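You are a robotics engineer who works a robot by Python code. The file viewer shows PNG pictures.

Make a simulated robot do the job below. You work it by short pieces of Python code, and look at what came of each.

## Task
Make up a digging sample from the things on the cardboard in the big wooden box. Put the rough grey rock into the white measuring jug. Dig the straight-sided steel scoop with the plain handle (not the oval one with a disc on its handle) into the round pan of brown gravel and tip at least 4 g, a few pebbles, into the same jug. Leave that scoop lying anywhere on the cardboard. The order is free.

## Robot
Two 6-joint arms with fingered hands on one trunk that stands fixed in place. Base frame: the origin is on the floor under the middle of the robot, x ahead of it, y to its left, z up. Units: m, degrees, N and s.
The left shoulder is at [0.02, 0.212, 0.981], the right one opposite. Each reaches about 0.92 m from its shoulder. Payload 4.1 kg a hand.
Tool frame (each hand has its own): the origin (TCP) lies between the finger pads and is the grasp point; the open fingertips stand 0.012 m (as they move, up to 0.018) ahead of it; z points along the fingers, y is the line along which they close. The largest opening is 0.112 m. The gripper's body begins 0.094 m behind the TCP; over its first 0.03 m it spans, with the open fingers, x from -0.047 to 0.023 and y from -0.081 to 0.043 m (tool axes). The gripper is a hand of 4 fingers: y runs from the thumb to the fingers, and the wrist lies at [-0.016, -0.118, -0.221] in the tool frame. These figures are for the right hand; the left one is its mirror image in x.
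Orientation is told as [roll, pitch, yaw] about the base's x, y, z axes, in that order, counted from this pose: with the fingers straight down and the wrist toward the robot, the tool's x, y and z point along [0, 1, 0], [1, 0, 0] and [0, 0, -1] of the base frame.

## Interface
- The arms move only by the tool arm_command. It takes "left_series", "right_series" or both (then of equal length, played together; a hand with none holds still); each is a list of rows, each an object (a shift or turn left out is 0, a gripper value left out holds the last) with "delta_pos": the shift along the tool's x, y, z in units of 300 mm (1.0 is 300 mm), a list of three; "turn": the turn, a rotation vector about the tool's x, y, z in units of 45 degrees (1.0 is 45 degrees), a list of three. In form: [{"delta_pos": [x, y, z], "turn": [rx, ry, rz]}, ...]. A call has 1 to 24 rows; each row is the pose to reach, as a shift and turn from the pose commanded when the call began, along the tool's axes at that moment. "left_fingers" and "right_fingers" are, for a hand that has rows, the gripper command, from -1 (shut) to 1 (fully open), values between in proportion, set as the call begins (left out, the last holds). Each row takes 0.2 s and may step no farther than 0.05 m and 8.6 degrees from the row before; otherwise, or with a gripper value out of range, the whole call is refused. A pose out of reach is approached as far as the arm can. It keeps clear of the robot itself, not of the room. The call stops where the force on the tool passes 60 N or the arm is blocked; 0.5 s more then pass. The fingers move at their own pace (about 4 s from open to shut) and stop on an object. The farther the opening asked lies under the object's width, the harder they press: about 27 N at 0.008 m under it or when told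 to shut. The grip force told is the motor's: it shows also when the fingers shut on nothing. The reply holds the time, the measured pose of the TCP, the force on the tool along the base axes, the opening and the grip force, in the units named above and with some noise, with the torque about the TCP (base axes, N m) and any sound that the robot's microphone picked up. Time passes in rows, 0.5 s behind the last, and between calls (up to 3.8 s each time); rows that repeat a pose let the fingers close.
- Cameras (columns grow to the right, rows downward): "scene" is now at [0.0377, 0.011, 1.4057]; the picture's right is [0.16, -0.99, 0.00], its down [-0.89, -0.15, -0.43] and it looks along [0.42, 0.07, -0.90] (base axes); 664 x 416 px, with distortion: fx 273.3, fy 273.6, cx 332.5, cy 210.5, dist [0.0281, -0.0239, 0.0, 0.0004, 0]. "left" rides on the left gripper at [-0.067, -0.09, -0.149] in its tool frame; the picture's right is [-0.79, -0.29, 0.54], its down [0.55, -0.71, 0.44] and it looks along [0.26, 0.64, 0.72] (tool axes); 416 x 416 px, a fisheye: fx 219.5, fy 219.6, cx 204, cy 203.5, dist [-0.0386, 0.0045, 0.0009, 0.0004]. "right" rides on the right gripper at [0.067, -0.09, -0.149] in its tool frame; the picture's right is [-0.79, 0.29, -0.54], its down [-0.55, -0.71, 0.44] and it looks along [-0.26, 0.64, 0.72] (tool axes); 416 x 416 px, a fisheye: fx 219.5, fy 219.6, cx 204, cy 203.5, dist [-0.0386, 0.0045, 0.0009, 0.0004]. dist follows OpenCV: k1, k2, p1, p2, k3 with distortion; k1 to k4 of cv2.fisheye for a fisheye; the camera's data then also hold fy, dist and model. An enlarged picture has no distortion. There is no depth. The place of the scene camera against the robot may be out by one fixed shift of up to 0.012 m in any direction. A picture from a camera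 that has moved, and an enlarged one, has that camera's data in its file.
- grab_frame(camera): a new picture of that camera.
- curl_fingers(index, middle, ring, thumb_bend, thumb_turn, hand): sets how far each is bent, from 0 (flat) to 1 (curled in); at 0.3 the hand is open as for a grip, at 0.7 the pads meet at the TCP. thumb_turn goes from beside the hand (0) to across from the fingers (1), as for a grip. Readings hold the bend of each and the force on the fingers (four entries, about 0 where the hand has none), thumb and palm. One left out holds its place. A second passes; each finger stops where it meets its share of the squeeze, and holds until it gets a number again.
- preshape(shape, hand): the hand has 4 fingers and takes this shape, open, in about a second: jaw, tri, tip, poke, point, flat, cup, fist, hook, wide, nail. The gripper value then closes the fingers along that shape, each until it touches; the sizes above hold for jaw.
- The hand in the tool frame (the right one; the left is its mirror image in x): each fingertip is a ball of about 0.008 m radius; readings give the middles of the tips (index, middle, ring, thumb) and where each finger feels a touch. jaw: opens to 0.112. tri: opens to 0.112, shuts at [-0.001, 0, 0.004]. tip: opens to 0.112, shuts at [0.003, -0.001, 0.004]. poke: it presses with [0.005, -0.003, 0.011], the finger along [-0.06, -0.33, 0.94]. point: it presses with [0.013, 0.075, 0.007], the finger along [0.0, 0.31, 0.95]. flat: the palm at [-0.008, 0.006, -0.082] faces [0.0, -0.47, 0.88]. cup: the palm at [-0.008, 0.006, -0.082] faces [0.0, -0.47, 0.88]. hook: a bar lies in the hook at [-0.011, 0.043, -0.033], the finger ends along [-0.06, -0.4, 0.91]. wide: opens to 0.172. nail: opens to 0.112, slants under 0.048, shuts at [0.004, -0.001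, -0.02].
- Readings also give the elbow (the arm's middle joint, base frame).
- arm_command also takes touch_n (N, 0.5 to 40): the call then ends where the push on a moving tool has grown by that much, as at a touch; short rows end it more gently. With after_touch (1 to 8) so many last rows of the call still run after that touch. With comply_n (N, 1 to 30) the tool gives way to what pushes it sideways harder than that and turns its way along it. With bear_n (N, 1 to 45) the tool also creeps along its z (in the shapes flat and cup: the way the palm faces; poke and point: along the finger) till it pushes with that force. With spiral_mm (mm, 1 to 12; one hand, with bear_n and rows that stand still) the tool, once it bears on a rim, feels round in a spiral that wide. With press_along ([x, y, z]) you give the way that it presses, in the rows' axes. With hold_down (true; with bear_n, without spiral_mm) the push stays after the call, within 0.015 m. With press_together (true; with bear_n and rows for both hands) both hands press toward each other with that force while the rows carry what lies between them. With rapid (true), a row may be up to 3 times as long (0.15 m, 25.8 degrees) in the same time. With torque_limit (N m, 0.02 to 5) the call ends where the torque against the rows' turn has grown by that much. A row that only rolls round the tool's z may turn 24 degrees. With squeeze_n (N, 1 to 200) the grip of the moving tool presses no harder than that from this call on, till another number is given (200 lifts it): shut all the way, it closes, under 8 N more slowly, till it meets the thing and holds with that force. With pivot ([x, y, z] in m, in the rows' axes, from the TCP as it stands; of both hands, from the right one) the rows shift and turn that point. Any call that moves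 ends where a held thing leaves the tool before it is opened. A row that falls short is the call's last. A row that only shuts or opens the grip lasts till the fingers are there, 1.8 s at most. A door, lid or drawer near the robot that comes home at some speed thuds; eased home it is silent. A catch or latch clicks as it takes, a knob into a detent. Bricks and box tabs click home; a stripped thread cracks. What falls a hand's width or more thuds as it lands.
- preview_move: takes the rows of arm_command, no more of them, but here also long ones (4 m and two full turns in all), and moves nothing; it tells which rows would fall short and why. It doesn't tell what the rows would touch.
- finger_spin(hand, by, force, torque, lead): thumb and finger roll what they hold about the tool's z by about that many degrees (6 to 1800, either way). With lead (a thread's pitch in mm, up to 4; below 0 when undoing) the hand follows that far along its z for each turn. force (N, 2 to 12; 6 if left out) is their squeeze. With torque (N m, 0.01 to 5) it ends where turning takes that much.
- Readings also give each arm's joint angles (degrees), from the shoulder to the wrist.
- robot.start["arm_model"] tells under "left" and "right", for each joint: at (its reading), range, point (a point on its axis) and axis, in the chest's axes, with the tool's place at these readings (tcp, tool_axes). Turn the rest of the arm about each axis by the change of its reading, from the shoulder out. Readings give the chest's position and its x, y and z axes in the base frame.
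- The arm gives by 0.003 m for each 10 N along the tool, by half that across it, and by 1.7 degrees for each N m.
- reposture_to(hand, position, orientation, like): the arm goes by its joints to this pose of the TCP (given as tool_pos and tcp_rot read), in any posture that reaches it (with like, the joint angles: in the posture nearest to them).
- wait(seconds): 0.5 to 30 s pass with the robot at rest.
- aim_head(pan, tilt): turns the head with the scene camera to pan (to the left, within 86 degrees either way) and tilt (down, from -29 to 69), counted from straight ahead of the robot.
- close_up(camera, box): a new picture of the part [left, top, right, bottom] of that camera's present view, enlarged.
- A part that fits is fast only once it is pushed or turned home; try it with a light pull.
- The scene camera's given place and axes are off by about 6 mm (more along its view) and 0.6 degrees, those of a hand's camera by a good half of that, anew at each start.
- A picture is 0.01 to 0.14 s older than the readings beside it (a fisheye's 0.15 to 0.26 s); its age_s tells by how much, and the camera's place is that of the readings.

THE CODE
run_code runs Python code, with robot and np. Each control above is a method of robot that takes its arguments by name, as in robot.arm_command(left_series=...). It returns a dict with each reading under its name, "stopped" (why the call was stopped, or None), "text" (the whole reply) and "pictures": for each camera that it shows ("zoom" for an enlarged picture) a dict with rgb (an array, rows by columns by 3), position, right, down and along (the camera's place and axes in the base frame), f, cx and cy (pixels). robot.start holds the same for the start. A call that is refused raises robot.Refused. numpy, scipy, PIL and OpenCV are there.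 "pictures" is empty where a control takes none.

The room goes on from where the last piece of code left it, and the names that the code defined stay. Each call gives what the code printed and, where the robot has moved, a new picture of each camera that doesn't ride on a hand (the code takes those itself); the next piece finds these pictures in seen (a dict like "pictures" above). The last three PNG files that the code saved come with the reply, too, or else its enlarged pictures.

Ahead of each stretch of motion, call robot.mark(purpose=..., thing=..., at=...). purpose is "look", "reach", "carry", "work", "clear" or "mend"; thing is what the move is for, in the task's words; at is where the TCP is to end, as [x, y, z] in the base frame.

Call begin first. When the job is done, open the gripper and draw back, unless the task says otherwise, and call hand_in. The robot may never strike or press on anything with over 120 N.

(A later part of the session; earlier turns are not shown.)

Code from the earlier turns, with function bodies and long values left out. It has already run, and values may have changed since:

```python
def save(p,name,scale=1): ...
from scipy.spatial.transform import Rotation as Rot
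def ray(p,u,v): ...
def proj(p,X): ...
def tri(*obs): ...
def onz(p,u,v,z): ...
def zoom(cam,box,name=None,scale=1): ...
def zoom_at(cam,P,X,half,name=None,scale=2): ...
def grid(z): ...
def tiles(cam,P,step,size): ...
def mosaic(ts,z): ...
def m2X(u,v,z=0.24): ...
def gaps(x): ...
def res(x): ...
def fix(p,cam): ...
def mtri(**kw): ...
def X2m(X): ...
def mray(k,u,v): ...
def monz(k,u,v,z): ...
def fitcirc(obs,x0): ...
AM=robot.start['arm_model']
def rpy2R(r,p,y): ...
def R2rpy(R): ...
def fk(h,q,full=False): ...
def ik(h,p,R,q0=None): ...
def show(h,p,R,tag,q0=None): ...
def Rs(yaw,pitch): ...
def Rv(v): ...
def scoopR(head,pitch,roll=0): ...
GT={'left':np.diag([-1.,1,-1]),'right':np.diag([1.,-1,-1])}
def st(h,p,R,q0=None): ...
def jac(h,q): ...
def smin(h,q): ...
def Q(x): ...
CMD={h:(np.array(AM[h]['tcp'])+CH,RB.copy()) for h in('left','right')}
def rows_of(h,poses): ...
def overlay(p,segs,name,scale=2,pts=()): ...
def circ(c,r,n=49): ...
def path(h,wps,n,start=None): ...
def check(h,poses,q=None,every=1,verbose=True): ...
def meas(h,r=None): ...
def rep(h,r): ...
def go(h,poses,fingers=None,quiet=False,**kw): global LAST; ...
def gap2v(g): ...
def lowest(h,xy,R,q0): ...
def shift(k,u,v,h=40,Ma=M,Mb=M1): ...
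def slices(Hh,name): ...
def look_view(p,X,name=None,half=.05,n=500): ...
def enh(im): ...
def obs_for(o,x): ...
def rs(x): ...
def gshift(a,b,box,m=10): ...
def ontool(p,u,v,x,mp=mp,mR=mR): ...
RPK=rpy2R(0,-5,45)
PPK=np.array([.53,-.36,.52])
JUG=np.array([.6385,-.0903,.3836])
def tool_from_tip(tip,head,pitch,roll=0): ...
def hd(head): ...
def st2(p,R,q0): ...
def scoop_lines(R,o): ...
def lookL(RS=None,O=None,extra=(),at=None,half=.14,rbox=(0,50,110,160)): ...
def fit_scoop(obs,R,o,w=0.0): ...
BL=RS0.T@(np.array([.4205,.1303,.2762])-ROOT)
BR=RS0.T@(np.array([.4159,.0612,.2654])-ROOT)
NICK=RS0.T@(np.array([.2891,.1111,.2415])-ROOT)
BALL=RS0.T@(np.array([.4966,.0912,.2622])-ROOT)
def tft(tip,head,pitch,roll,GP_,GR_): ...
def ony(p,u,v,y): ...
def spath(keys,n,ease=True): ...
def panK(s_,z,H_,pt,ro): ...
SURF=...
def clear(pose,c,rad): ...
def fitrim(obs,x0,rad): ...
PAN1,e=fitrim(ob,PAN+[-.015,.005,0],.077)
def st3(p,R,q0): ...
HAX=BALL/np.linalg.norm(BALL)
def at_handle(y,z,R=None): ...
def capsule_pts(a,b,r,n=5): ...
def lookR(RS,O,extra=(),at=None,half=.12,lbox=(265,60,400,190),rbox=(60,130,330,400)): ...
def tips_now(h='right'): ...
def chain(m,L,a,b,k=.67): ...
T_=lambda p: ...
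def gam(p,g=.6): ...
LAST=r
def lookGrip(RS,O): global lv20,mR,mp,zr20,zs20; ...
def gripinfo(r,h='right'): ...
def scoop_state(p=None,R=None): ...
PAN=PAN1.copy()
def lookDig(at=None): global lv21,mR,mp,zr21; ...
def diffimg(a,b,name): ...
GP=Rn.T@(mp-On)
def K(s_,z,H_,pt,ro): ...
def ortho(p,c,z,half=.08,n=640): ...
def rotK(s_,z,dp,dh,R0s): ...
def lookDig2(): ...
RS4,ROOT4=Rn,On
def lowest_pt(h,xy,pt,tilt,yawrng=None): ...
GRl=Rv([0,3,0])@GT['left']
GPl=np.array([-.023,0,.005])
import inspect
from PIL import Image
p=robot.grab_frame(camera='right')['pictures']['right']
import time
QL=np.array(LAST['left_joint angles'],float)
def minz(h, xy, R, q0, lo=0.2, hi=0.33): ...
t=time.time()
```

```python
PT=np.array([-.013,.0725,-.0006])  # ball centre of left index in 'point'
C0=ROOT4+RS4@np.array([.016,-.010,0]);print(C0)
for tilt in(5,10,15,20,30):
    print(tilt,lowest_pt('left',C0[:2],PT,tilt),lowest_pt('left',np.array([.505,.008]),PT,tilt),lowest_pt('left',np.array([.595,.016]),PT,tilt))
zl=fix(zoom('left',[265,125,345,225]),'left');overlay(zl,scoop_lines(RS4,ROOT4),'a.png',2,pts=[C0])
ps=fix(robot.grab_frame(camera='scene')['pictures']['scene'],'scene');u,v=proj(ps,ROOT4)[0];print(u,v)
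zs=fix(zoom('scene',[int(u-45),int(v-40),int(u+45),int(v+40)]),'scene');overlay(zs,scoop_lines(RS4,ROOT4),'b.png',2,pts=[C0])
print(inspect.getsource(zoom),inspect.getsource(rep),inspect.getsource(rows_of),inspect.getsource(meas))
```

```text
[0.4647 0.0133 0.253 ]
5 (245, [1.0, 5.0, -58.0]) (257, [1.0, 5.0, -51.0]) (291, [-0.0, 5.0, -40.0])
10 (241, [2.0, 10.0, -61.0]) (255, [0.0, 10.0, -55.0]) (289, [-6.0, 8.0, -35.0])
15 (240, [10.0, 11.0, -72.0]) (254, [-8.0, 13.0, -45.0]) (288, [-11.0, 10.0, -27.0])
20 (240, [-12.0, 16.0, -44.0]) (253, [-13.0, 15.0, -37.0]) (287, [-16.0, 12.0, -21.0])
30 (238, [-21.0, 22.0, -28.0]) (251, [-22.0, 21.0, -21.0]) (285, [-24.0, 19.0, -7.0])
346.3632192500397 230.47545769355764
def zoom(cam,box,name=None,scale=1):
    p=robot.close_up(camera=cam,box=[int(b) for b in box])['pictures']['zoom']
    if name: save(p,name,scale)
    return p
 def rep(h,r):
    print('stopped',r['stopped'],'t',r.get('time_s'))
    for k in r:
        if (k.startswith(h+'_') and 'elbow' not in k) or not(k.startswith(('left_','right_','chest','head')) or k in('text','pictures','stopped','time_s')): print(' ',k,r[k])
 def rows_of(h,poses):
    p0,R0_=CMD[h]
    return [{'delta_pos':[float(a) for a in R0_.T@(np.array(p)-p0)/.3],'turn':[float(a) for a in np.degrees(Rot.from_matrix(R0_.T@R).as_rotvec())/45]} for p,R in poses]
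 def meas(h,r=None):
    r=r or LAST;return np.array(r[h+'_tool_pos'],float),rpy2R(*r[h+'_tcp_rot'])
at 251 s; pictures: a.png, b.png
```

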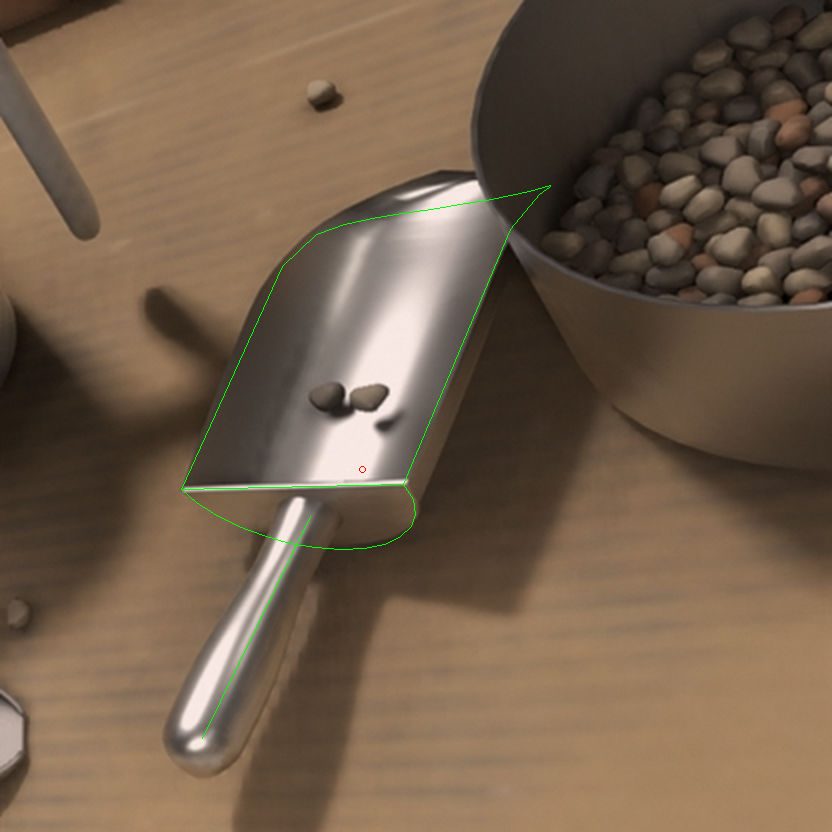

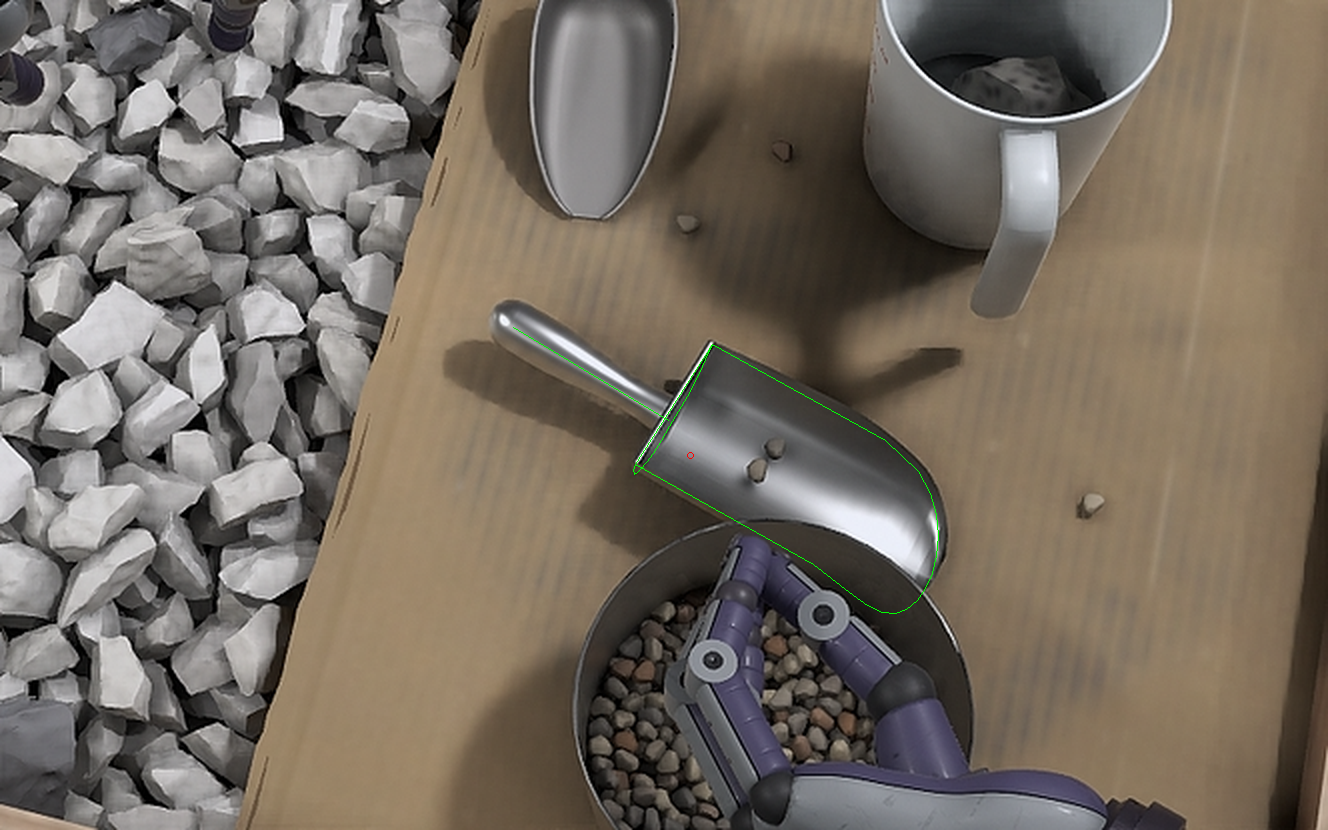

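```python
def simdrag(way,wb,C=np.array([.009,-.019]),xf=.10):
    th=np.radians(249.8);rot=lambda t:np.array([[np.cos(t),-np.sin(t)],[np.sin(t),np.cos(t)]])
    c=ROOT4[:2]+rot(th)@C;S=np.array([[0,0],[xf,0]])-C;W=np.array([wb,1-wb]);P2=SURF[:,:2]-C;mincl=1
    for w in way:
        n=int(np.linalg.norm(w-c)/.002)+1;d=(w-c)/n
        for i in range(n):
            ts=th+np.linspace(-.05,.05,201);old=S@rot(th).T+c
            cost=[]
            for t in ts:
                cl=(np.linalg.norm(P2@rot(t).T+c+d-PAN[:2],axis=1)-.069).min()
                cost.append(W@np.linalg.norm(S@rot(t).T+c+d-old,axis=1)+10*max(0,-cl))
            th=ts[np.argmin(cost)];c=c+d;mincl=min(mincl,(np.linalg.norm(P2@rot(th).T+c-PAN[:2],axis=1)-.069).min())
    root=c-rot(th)@C;H=np.degrees(th);wa=root-hd(H)[:2]*.023
    return np.round(root,3),round(H),np.round(wa,3),round(mincl*1000),round(minz('left',wa,scoopR(H,5,-5)@GT['left'],QL)*1000)
for way in ([[.462,.06],[.44,.14]],[[.462,.06],[.45,.135]],[[.46,.06],[.43,.135]],[[.458,.06],[.425,.10],[.435,.135]]):
    print(way)
    for wb in(.65,.8,.9): print('   ',wb,simdrag(np.array(way),wb))
RD=rpy2R(2,6,-60);print(RD@np.array([0,.31,.95]),RD@PT)
```

```text
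[[0.462, 0.06], [0.44, 0.14]]
    0.65 (array([0.461, 0.142]), 250, array([0.469, 0.163]), 0, 248)
    0.8 (array([0.461, 0.136]), 234, array([0.474, 0.155]), 0, 246)
    0.9 (array([0.459, 0.13 ]), 217, array([0.477, 0.144]), 0, 246)
[[0.462, 0.06], [0.45, 0.135]]
    0.65 (array([0.471, 0.135]), 245, array([0.481, 0.156]), 0, 252)
    0.8 (array([0.47, 0.13]), 230, array([0.485, 0.147]), 0, 251)
    0.9 (array([0.468, 0.124]), 212, array([0.487, 0.136]), 0, 252)
[[0.46, 0.06], [0.43, 0.135]]
    0.65 (array([0.451, 0.138]), 254, array([0.457, 0.161]), 0, 248)
    0.8 (array([0.451, 0.134]), 243, array([0.461, 0.155]), 0, 246)
    0.9 (array([0.451, 0.132]), 237, array([0.463, 0.152]), 0, 245)
[[0.458, 0.06], [0.425, 0.1], [0.435, 0.135]]
    0.65 (array([0.456, 0.137]), 251, array([0.463, 0.159]), 0, 249)
    0.8 (array([0.456, 0.133]), 239, array([0.468, 0.153]), 0, 247)
    0.9 (array([0.456, 0.131]), 234, array([0.469, 0.15 ]), 0, 246)
[ 0.1332 -0.1645 -0.9766] [ 0.0248 -0.069  -0.0074]
at 251 s; pictures: none, as the robot has not moved
```

```python
def ptpose(b,R): return (np.array(b,float)-R@PT,R)
B0=ROOT4+RS4@np.array([.019,-.010,0]);B0[2]=.255
pl=path('left',[ptpose(B0+[0,0,.05],RD)],14)
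pr=path('right',[(np.array([.40,-.11,.47]),rpy2R(-55,-3,98)),(PPK,RPK)],14)
check('left',pl,every=4);print();check('right',pr,every=2)
for p_,R_ in pr[::2]: print(np.round(p_+R_@np.array([.067,-.09,-.149]),3))
print(robot.preview_move(left_series=rows_of('left',pl),right_series=rows_of('right',pr))['text'][:600])
```

```text
0 [0.489 0.238 0.497] [  5.  -5. -58.] [ 25.  73. 107. -55. -29. -34.] e0.0 dq1 s0.052 step 0.004 0.2
4 [0.475 0.193 0.445] [  4.  -2. -59.] [ 20.  82. 102. -43. -28. -42.] e0.0 dq4 s0.058 step 0.024 1.1
8 [0.454 0.126 0.367] [  3.   3. -59.] [ 13.  96.  90. -30. -26. -47.] e0.0 dq4 s0.062 step 0.026 1.2
12 [0.44  0.082 0.315] [  2.   6. -60.] [  8. 106.  78. -24. -21. -47.] e0.0 dq2 s0.057 step 0.010 0.5
13 [0.439 0.079 0.312] [  2.   6. -60.] [  7. 107.  77. -24. -21. -47.] e0.0 dq1 s0.056 step 0.004 0.2

0 [ 0.36  -0.024  0.416] [-79.  -2. 118.] [  43.  113.   95.  -91.  -60. -123.] e0.0 dq3 s-0.069 step 0.006 1.7
2 [ 0.374 -0.054  0.439] [-70.  -2. 111.] [  37.  105.  109.  -73.  -63. -126.] e0.0 dq10 s-0.080 step 0.024 7.0
4 [ 0.399 -0.108  0.469] [-56.  -3.  98.] [  30.   94.  121.  -53.  -66. -117.] e0.0 dq9 s-0.090 step 0.035 9.7
6 [ 0.433 -0.177  0.491] [-39.  -5.  84.] [ 26.  82. 123. -42. -59. -96.] e0.0 dq12 s-0.094 step 0.041 10.8
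8 [ 0.471 -0.25   0.509] [-23.  -5.  68.] [ 27.  72. 117. -43. -42. -68.] e0.0 dq15 s-0.077 step 0.042 10.5
10 [ 0.505 -0.314  0.518] [-10.  -5.  55.] [ 32.  69. 106. -61. -29. -33.] e0.0 dq18 s-0.050 step 0.034 8.5
12 [ 0.527 -0.354  0.52 ] [-1. -5. 46.] [ 37.  70.  96. -85. -26.  -0.] e0.0 dq14 s-0.036 step 0.018 4.5
13 [ 0.53 -0.36  0.52] [ 0. -5. 45.] [ 37.  70.  94. -89. -26.   5.] e0.0 dq5 s-0.035 step 0.007 1.6
[ 0.262 -0.178  0.377]
[ 0.253 -0.196  0.425]
[ 0.253 -0.222  0.494]
[ 0.277 -0.256  0.557]
[ 0.322 -0.298  0.611]
[ 0.372 -0.345  0.645]
[ 0.405 -0.38   0.659]
every row is in reach
left fingertips at the last pose, as now bent (base frame): [[0.449, 0.042, 0.305], [0.467, 0.051, 0.306], [0.486, 0.061, 0.311], [0.42, 0.113, 0.315]]
right fingertips at the last pose, as now bent (base frame): [[0.529, -0.352, 0.516], [0.541, -0.363, 0.517], [0.554, -0.376, 0.521], [0.526, -0.365, 0.517]]
at 255 s; pictures: scene
```

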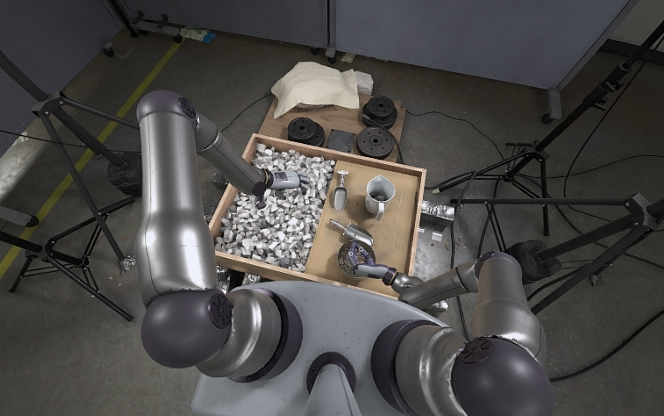

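```python
pe=ptpose(B0+[0,0,.04],RD)
robot.mark(purpose='mend',thing='straight-sided steel scoop',at=[float(a) for a in pe[0]])
LAST=robot.preshape(shape='point',hand='left');print(LAST['left_fingertips'])
PT=np.array(LAST['left_fingertips'][0]);pe=ptpose(B0+[0,0,.04],RD)
pl=path('left',[pe],19)
pr=path('right',[(np.array([.40,-.11,.47]),rpy2R(-55,-3,98)),(PPK,RPK)],19)
LAST=robot.arm_command(left_series=rows_of('left',pl),right_series=rows_of('right',pr),right_fingers=float(gap2v(.04)))
CMD['left']=pl[-1];CMD['right']=pr[-1];rep('left',LAST);print(meas('right')[0],R2rpy(meas('right')[1]))
PT=np.array(LAST['left_fingertips'][0])
mp,mR=meas('left');b=mp+mR@PT;print(b)
L=fix(zoom('left',[150,60,360,270]),'left');overlay(L,scoop_lines(RS4,ROOT4),'a.png',2,pts=[b,B0])
R_=fix(robot.grab_frame(camera='right')['pictures']['right'],'right');u,v=proj(R_,ROOT4)[0];print(u,v)
zr=fix(zoom('right',[max(0,u-50),v-50,max(0,u-50)+100,v+50]),'right');overlay(look_view(zr,ROOT4,half=.12,n=800),scoop_lines(RS4,ROOT4),'b.png',1,pts=[b,B0])
```

```text
[[-0.013, 0.0741, -0.0019], [0.0112, -0.0235, -0.0453], [0.0268, -0.0255, -0.0482], [-0.0199, 0.0369, -0.0299]]
stopped None t 261.3
  left_tool_pos [0.4381, 0.0793, 0.303]
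  left_tcp_rot [2.2, 6.1, -60.1]
  left_force [-0.6, -0.1, -0.2]
  left_wrist_torque [0.02, 0.01, -0.02]
  left_finger_gap 0.1056
  left_gripper_force 0.0
  left_shape point
  left_bend [0.26, 1.0, 1.0, 0.99, 0.87]
  left_finger forces [0.1, 0.0, 0.1, 0.0, 0.0, 0.0]
  left_fingertips [[-0.0131, 0.0715, -0.0012], [0.0105, -0.0257, -0.0498], [0.0268, -0.0268, -0.0556], [-0.0191, 0.0344, -0.0301]]
  left_joint angles [7.7, 108.0, 0.0, 75.4, -24.7, -20.8, -47.1]
  left joints allow a turn about the tool's z of [10.0, -70.0]
  right joints allow a turn about the tool's z of [0.0, 0.0]
[ 0.5283 -0.3592  0.5201] [ 0. -5. 45.]
[0.4622 0.0111 0.2961]
67.50407066542337 141.3705423397904
at 262 s; pictures: scene, a.png, b.png
```

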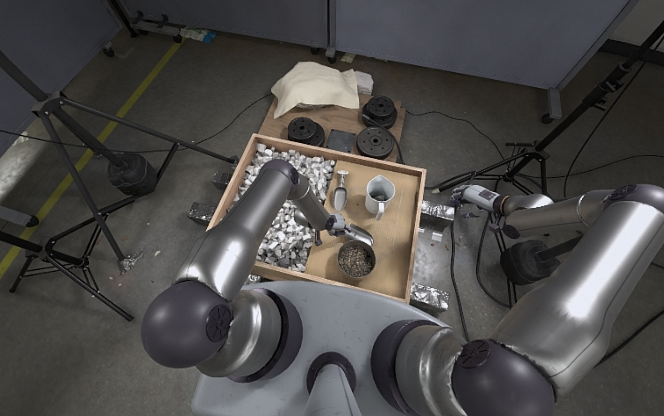

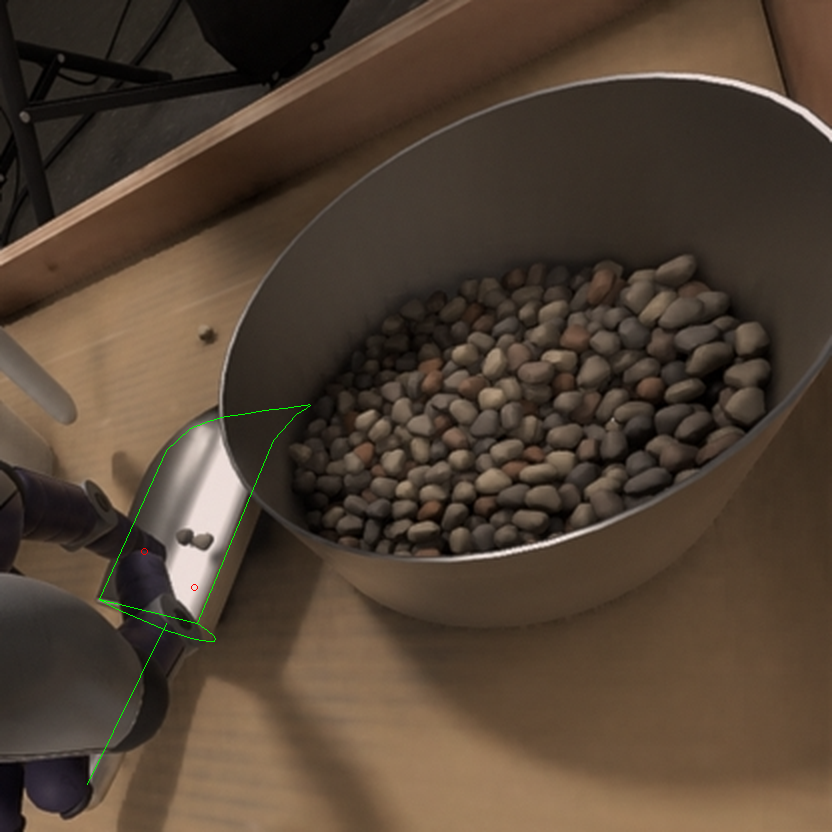

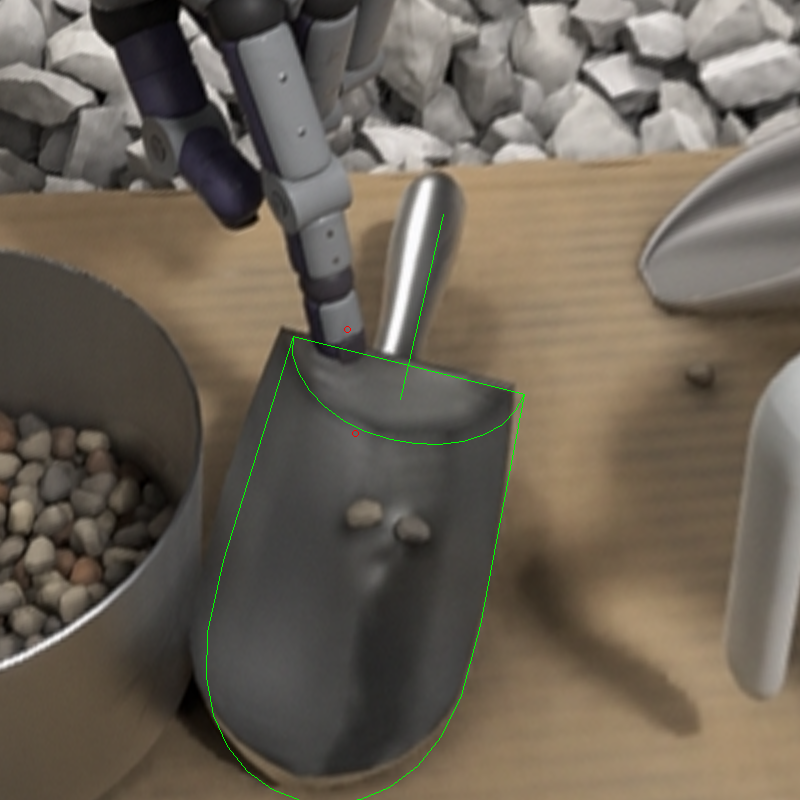

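```python
w=[ptpose([B0[0],B0[1]+.001,.265],RD),ptpose([.461,.020,.255],RD),ptpose([.461,.06,.255],RD),ptpose([.441,.135,.255],RD)]
ps=path('left',w,22);check('left',ps,every=3)
robot.mark(purpose='mend',thing='straight-sided steel scoop',at=[float(a) for a in ps[-1][0]])
r=go('left',ps,touch_n=6)
def two(at,RS,O,half=.14,lbox=(150,60,400,310)):
    L=fix(zoom('left',lbox),'left');overlay(L,scoop_lines(RS,O),'a.png',2)
    R_=fix(robot.grab_frame(camera='right')['pictures']['right'],'right');u,v=proj(R_,at)[0]
    zr=fix(zoom('right',[max(0,u-50),v-50,max(0,u-50)+100,v+50]),'right');lv=look_view(zr,at,half=half,n=800);overlay(lv,scoop_lines(RS,O),'b.png',1)
    return L,lv
RS5=scoopR(234,0,0);ROOT5=np.array([.461,.132,.254])
L5,V5=two(ROOT5+[-.02,-.02,0],RS5,ROOT5)
```

```text
0 [0.438 0.081 0.3  ] [  2.   6. -60.] [  8. 108.  75. -26. -20. -46.] e0.0 dq1 s0.054 step 0.001 0.0
3 [0.439 0.08  0.286] [  2.   6. -60.] [  9. 111.  71. -28. -19. -44.] e0.0 dq2 s0.049 step 0.006 0.0
6 [0.437 0.084 0.264] [  2.   6. -60.] [ 11. 115.  65. -33. -17. -41.] e0.0 dq2 s0.043 step 0.010 0.0
9 [0.437 0.114 0.262] [  2.   6. -60.] [ 16. 113.  66. -38. -17. -41.] e0.0 dq2 s0.041 step 0.011 0.0
12 [0.435 0.147 0.262] [  2.   6. -60.] [ 20. 111.  68. -44. -17. -40.] e0.0 dq2 s0.038 step 0.011 0.0
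15 [0.428 0.175 0.262] [  2.   6. -60.] [ 24. 110.  70. -48. -17. -40.] e0.0 dq1 s0.037 step 0.009 0.0
18 [0.42  0.196 0.262] [  2.   6. -60.] [ 27. 108.  71. -50. -17. -41.] e0.0 dq1 s0.036 step 0.006 0.0
21 [0.417 0.203 0.262] [  2.   6. -60.] [ 29. 108.  72. -51. -18. -42.] e0.0 dq0 s0.036 step 0.001 0.0
stopped None t 269.3
  left_tool_pos [0.4188, 0.2024, 0.2627]
  left_tcp_rot [2.2, 6.0, -60.1]
  left_force [0.9, -1.3, 0.7]
  left_wrist_torque [-0.1, -0.06, 0.01]
  left_finger_gap 0.0
  left_gripper_force 0.1
  left_shape point
  left_bend [0.24, 1.0, 1.0, 0.99, 0.87]
  left_finger forces [1.0, 0.1, 0.0, 0.0, 0.1, 0.0]
  left_fingertips [[-0.013, 0.0731, -0.0002], [0.0105, -0.0257, -0.0498], [0.0268, -0.0268, -0.0556], [-0.0191, 0.0344, -0.0301]]
  left_touch [[-0.0109, 0.0686, 0.0001], None, None, None]
  left_joint angles [28.3, 107.7, 0.0, 72.2, -50.1, -17.8, -42.1]
  left joints allow a turn about the tool's z of [0.0, -80.0]
err mm [ 2.  -0.8  1. ] deg 0.2
at 270 s; pictures: scene, a.png, b.png
```

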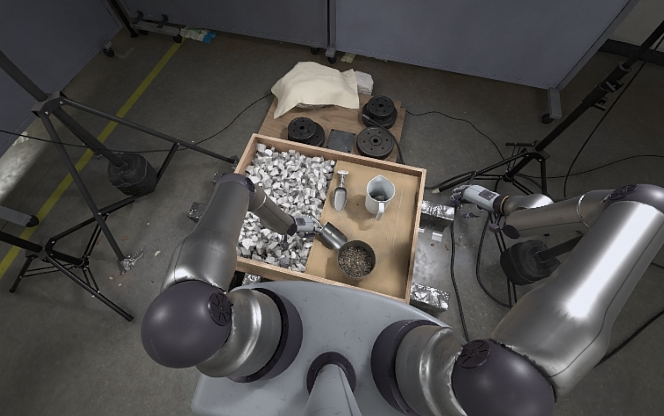

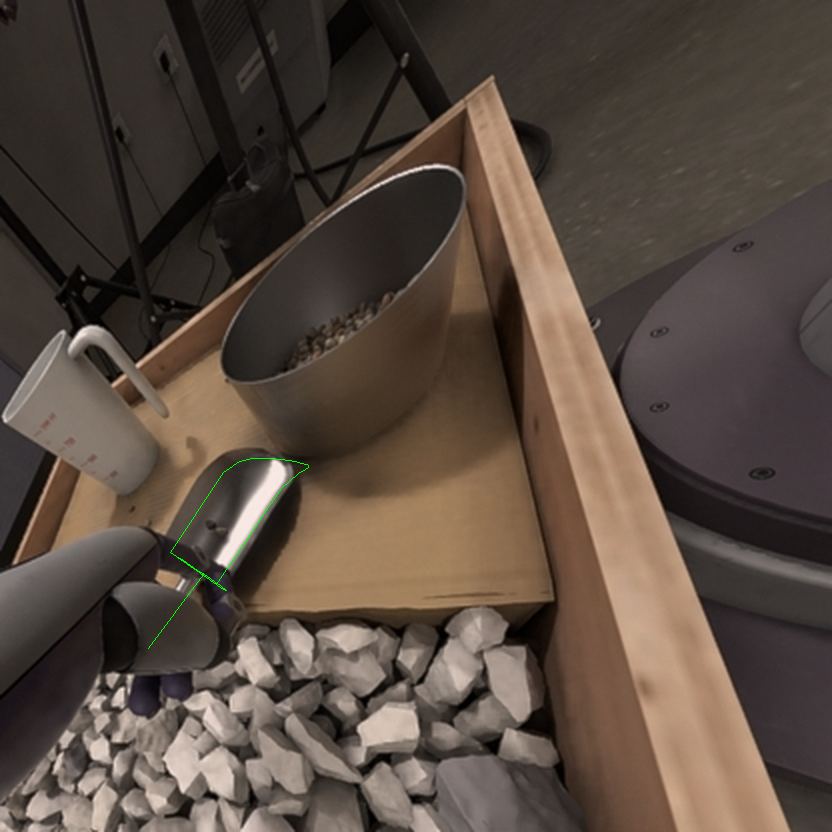

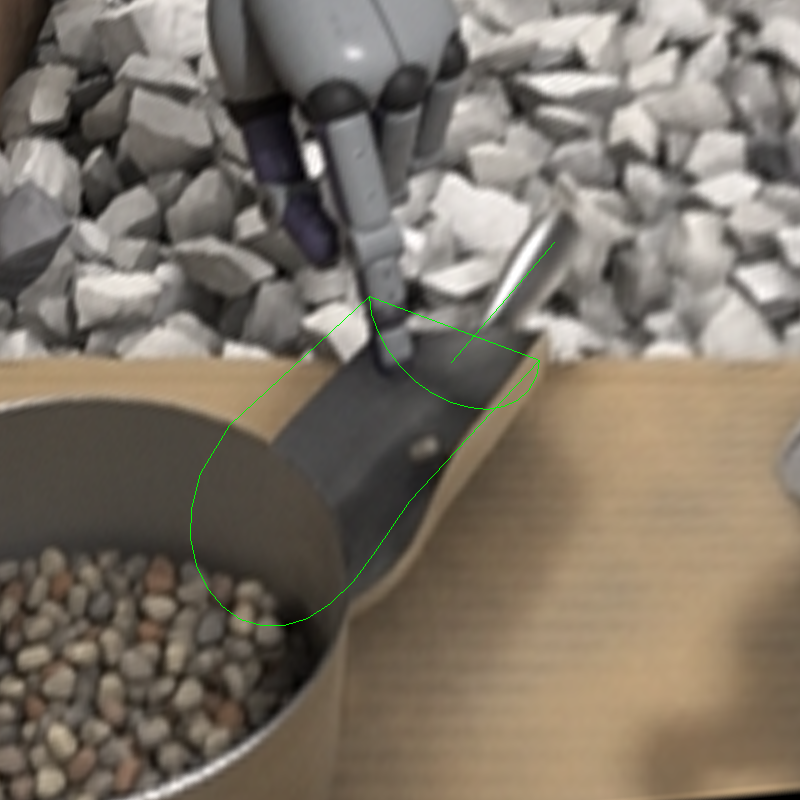

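```python
RS5=scoopR(238,0,8);ROOT5=np.array([.468,.124,.254])
RG=scoopR(238,5,0)@GT['left'];PG=ROOT5+RS5@(HAX*.024)
w=[ptpose([.447,.127,.266],RD),ptpose([.452,.124,.29],RD),(PG+[0,0,.05],RG)]
ps=path('left',w,12);check('left',ps,every=3)
robot.mark(purpose='reach',thing='straight-sided steel scoop',at=[float(a) for a in PG])
r=go('left',ps,quiet=True)
LAST=robot.preshape(shape='jaw',hand='left');rep('left',LAST)
L5,V5=two(ROOT5,RS5,ROOT5,half=.1,lbox=(160,150,300,290))
ps_=fix(robot.grab_frame(camera='scene')['pictures']['scene'],'scene');u,v=proj(ps_,ROOT5)[0]
S5=fix(zoom('scene',[int(u-45),int(v-35),int(u+45),int(v+35)]),'scene');overlay(S5,scoop_lines(RS5,ROOT5),'c.png',2)
```

```text
0 [0.418 0.201 0.264] [  2.   6. -60.] [ 28. 108.  72. -50. -18. -42.] e0.0 dq0 s0.037 step 0.004 0.0
3 [0.43  0.191 0.298] [  2.   6. -60.] [ 24. 103.  79. -42. -19. -46.] e0.0 dq2 s0.043 step 0.011 0.1
6 [0.45  0.174 0.304] [  3.   4. -52.] [ 20. 103.  78. -31. -23. -46.] e0.0 dq5 s0.056 step 0.011 4.2
9 [0.474 0.151 0.306] [  5.   1. -37.] [ 15. 106.  76. -15. -32. -44.] e0.0 dq5 s0.079 step 0.010 4.9
11 [0.48  0.145 0.306] [  5.   0. -32.] [ 13. 107.  74. -10. -35. -43.] e0.0 dq1 s0.084 step 0.003 1.3
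err mm [ 0.5 -1.2  2.7] deg 0.1
stopped None t 273.6
  left_tool_pos [0.4808, 0.1433, 0.3086]
  left_tcp_rot [5.0, -0.1, -32.2]
  left_force [0.4, 0.7, -0.1]
  left_wrist_torque [-0.01, -0.01, 0.01]
  left_finger_gap 0.1016
  left_gripper_force 0.0
  left_shape jaw
  left_bend [0.3, 0.36, 0.37, 0.34, 0.97]
  left_finger forces [0.0, 0.0, 0.1, 0.0, 0.0, 0.1]
  left_fingertips [[-0.012, 0.0633, 0.0041], [0.0111, 0.0559, 0.0055], [0.0329, 0.0541, 0.0021], [-0.0014, -0.0605, 0.003]]
  left_joint angles [13.2, 107.0, 0.0, 75.0, -10.2, -35.3, -43.1]
at 275 s; pictures: scene, a.png, b.png, c.png
```

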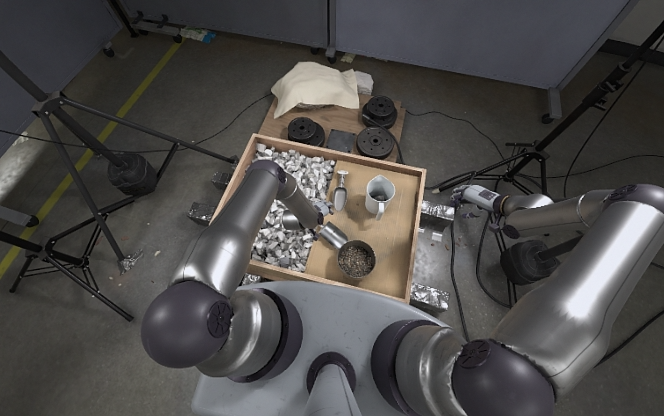

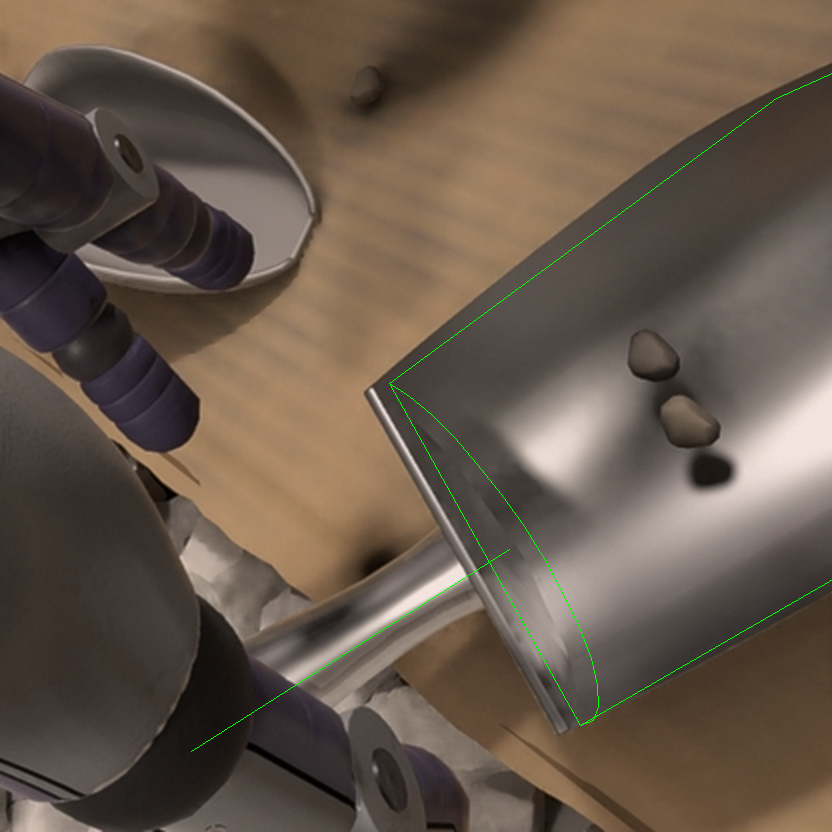

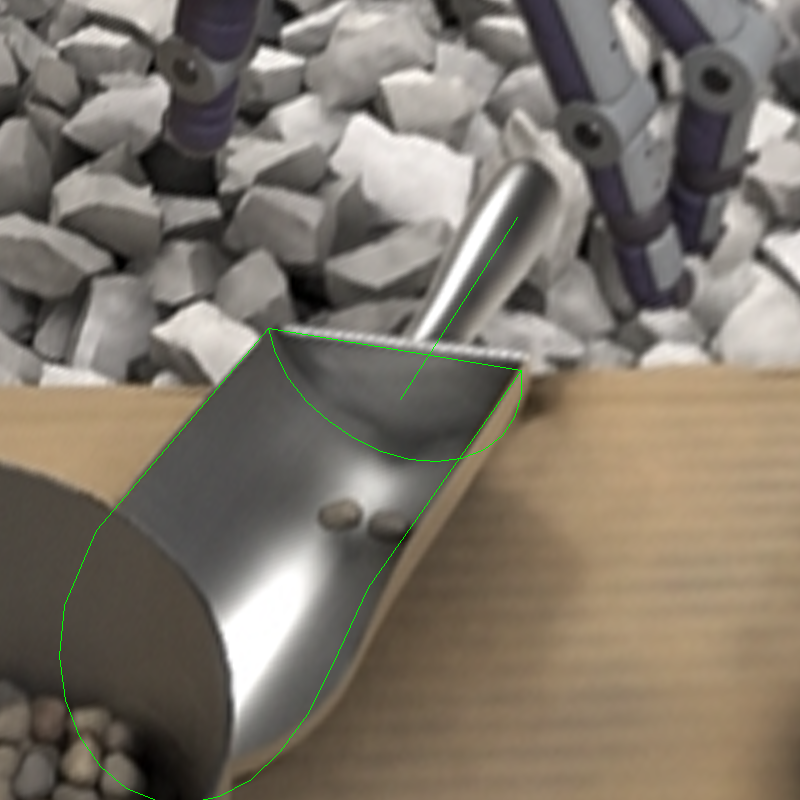

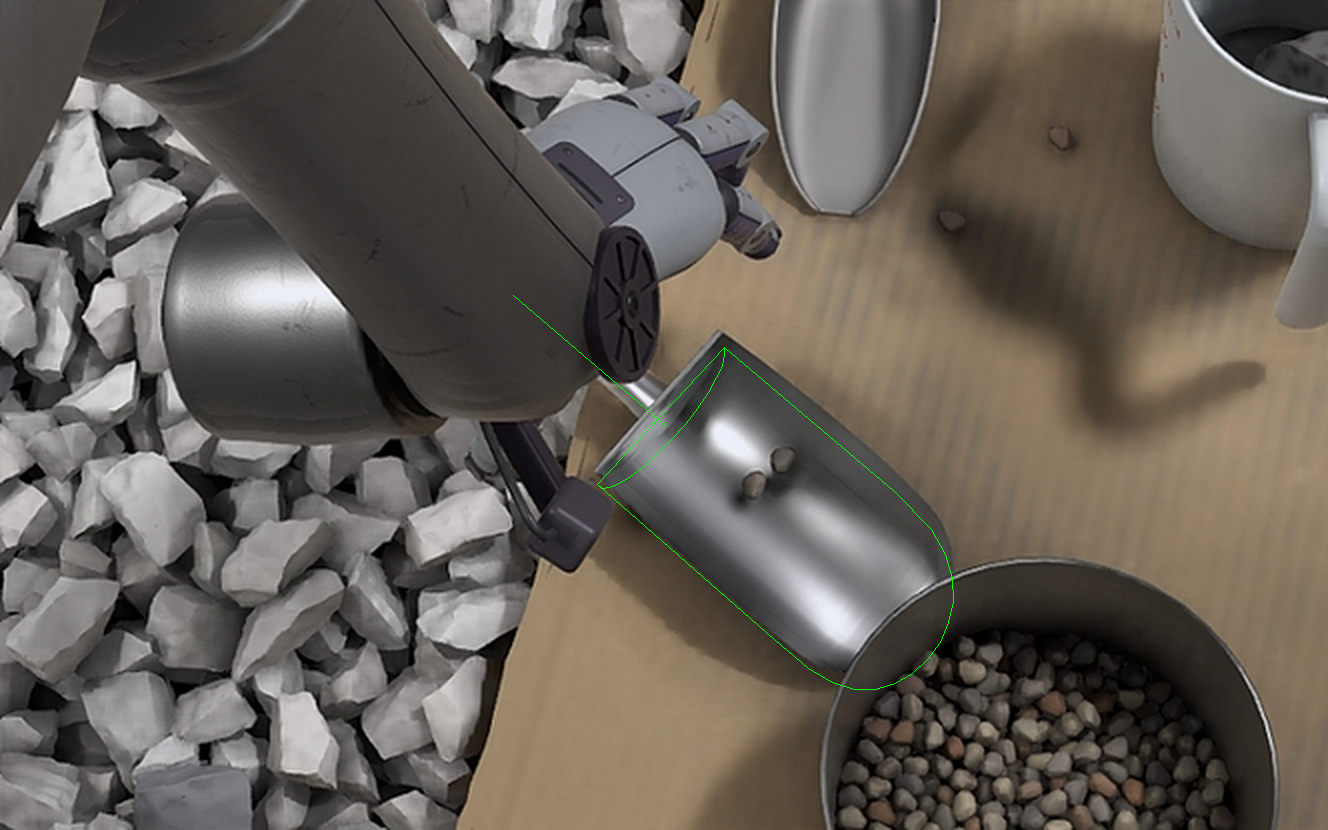

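```python
print(BL,BR,NICK)
h2=lambda u,v:((u+.5)/2-.5,(v+.5)/2-.5)
obs=[(L5,BL,h2(372,389)),(L5,BR,h2(566,732)),(V5,BL,(526,358)),(V5,BR,(271,325)),(V5,BALL,(524,192)),(S5,BL,h2(720,331)),(S5,BR,h2(594,474))]
RS5,ROOT5,res=fit_scoop(obs,RS5,ROOT5);print(ROOT5,Rot.from_matrix(RS5).as_euler('ZYX',degrees=True),res)
PG=ROOT5+RS5@(HAX*.024);print(PG)
H5=Rot.from_matrix(RS5).as_euler('ZYX',degrees=True)[0]%360
for dH in(0,-4,-8):
    print(dH,[round(minz('left',PG[:2],scoopR(H5+dH,5,b)@GT['left'],QL)*1000) for b in(-12,-8,-4,0,4,8)])
zl=fix(zoom('left',[190,120,400,330]),'left');overlay(zl,scoop_lines(RS5,ROOT5),'a.png',2,pts=[PG])
overlay(L5,scoop_lines(RS5,ROOT5),'b.png',2,pts=[PG]+[meas('left')[0]+meas('left')[1]@t for t in tips_now('left')])
overlay(V5,scoop_lines(RS5,ROOT5),'c.png',1,pts=[PG]+[meas('left')[0]+meas('left')[1]@t for t in tips_now('left')])
```

```text
[ 0.0007 -0.0352  0.0154] [-0.0003  0.0349  0.0152] [ 0.1301 -0.0006 -0.0145]
[0.4677 0.1312 0.2852] [-122.3607   -9.7389 -170.144 ] [0.7 0.6 1.2 1.5 0.1 2.5 1.3]
[0.4806 0.1506 0.2793]
0 [269, 252, 250, 251, 253, 257]
-4 [270, 251, 249, 249, 251, 255]
-8 [267, 250, 248, 248, 250, 254]
at 279 s; pictures: scene, a.png, b.png, c.png
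```

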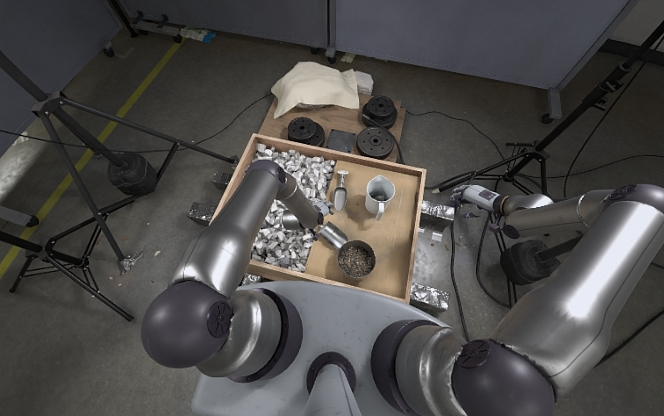

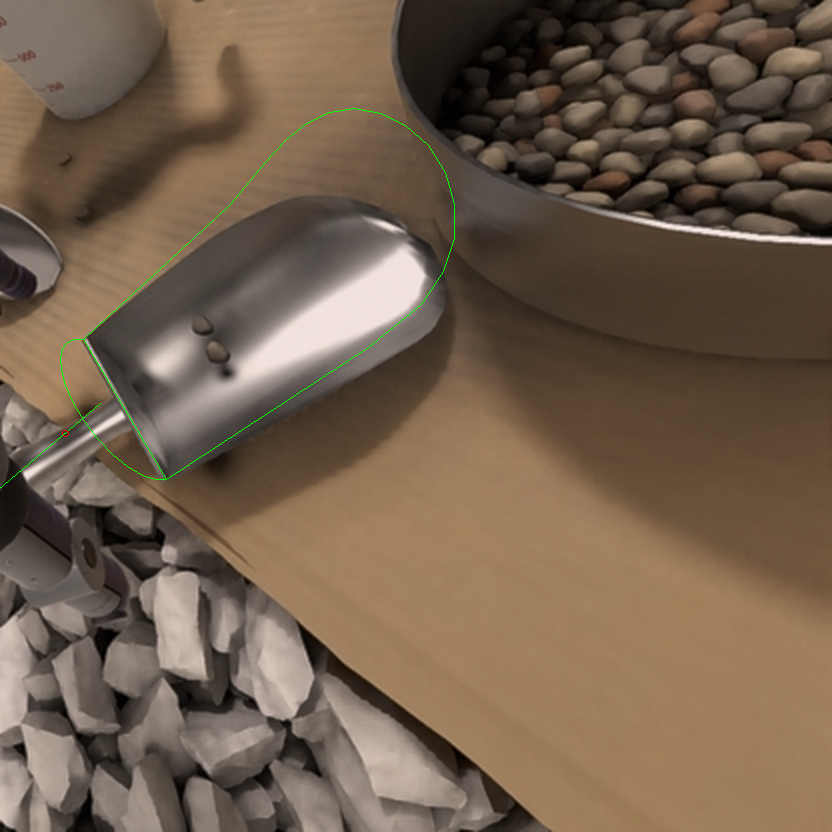

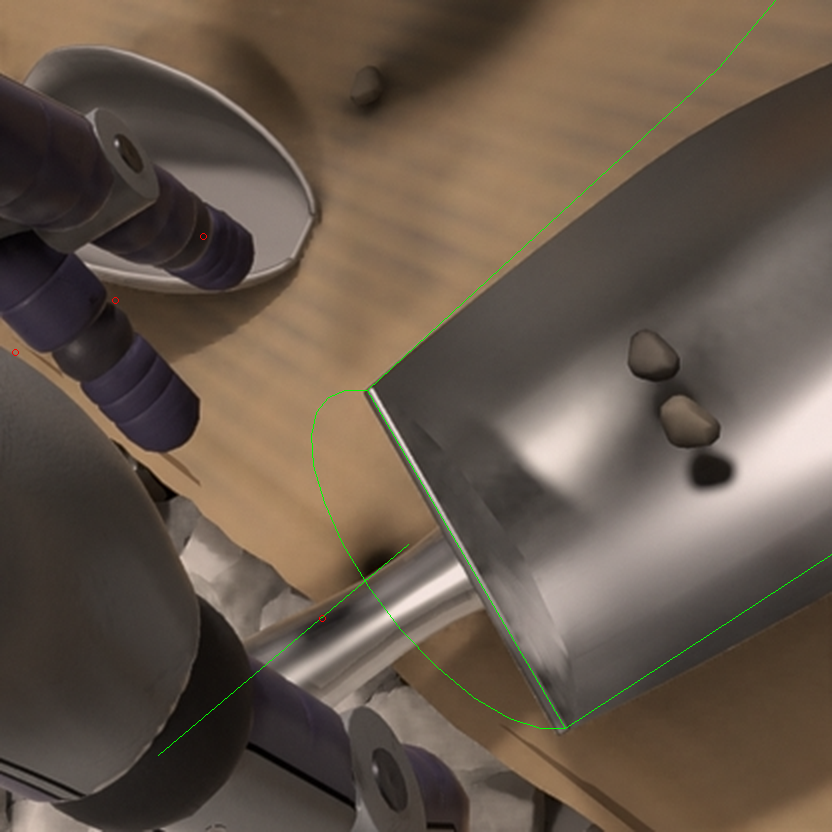

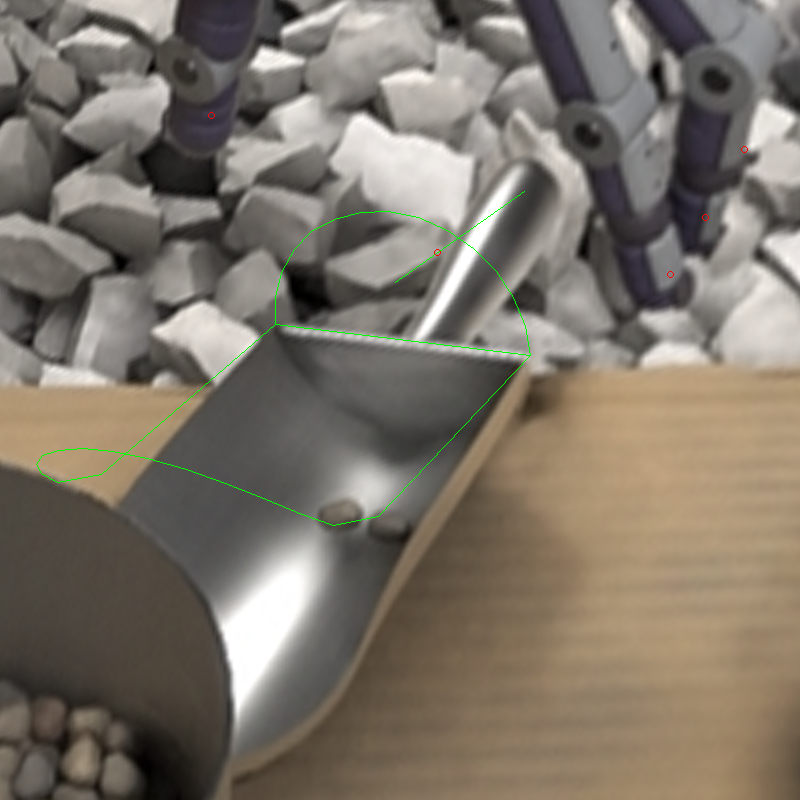

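```python
obs=[(L5,BR,h2(372,389)),(L5,BL,h2(566,732)),(V5,BR,(526,358)),(V5,BL,(271,325)),(V5,BALL,(524,192)),(S5,BR,h2(720,331)),(S5,BL,h2(594,474)),(zl,NICK,h2(416,238))]
RS5,ROOT5,res=fit_scoop(obs,scoopR(238,0,8),np.array([.468,.124,.254]));print(ROOT5,Rot.from_matrix(RS5).as_euler('ZYX',degrees=True),res)
PG=ROOT5+RS5@(HAX*.024);print(PG)
H5=Rot.from_matrix(RS5).as_euler('ZYX',degrees=True)[0]%360
overlay(zl,scoop_lines(RS5,ROOT5),'a.png',2,pts=[PG,ROOT5+RS5@NICK])
overlay(L5,scoop_lines(RS5,ROOT5),'b.png',2,pts=[PG])
overlay(V5,scoop_lines(RS5,ROOT5),'c.png',1,pts=[PG])
```

```text
[0.4706 0.1264 0.2565] [-121.4863    1.8493    9.1628] [0.9 0.8 1.2 1.5 0.9 2.4 1.6 0.9]
[0.4827 0.147  0.2592]
at 279 s; pictures: a.png, b.png, c.png
```

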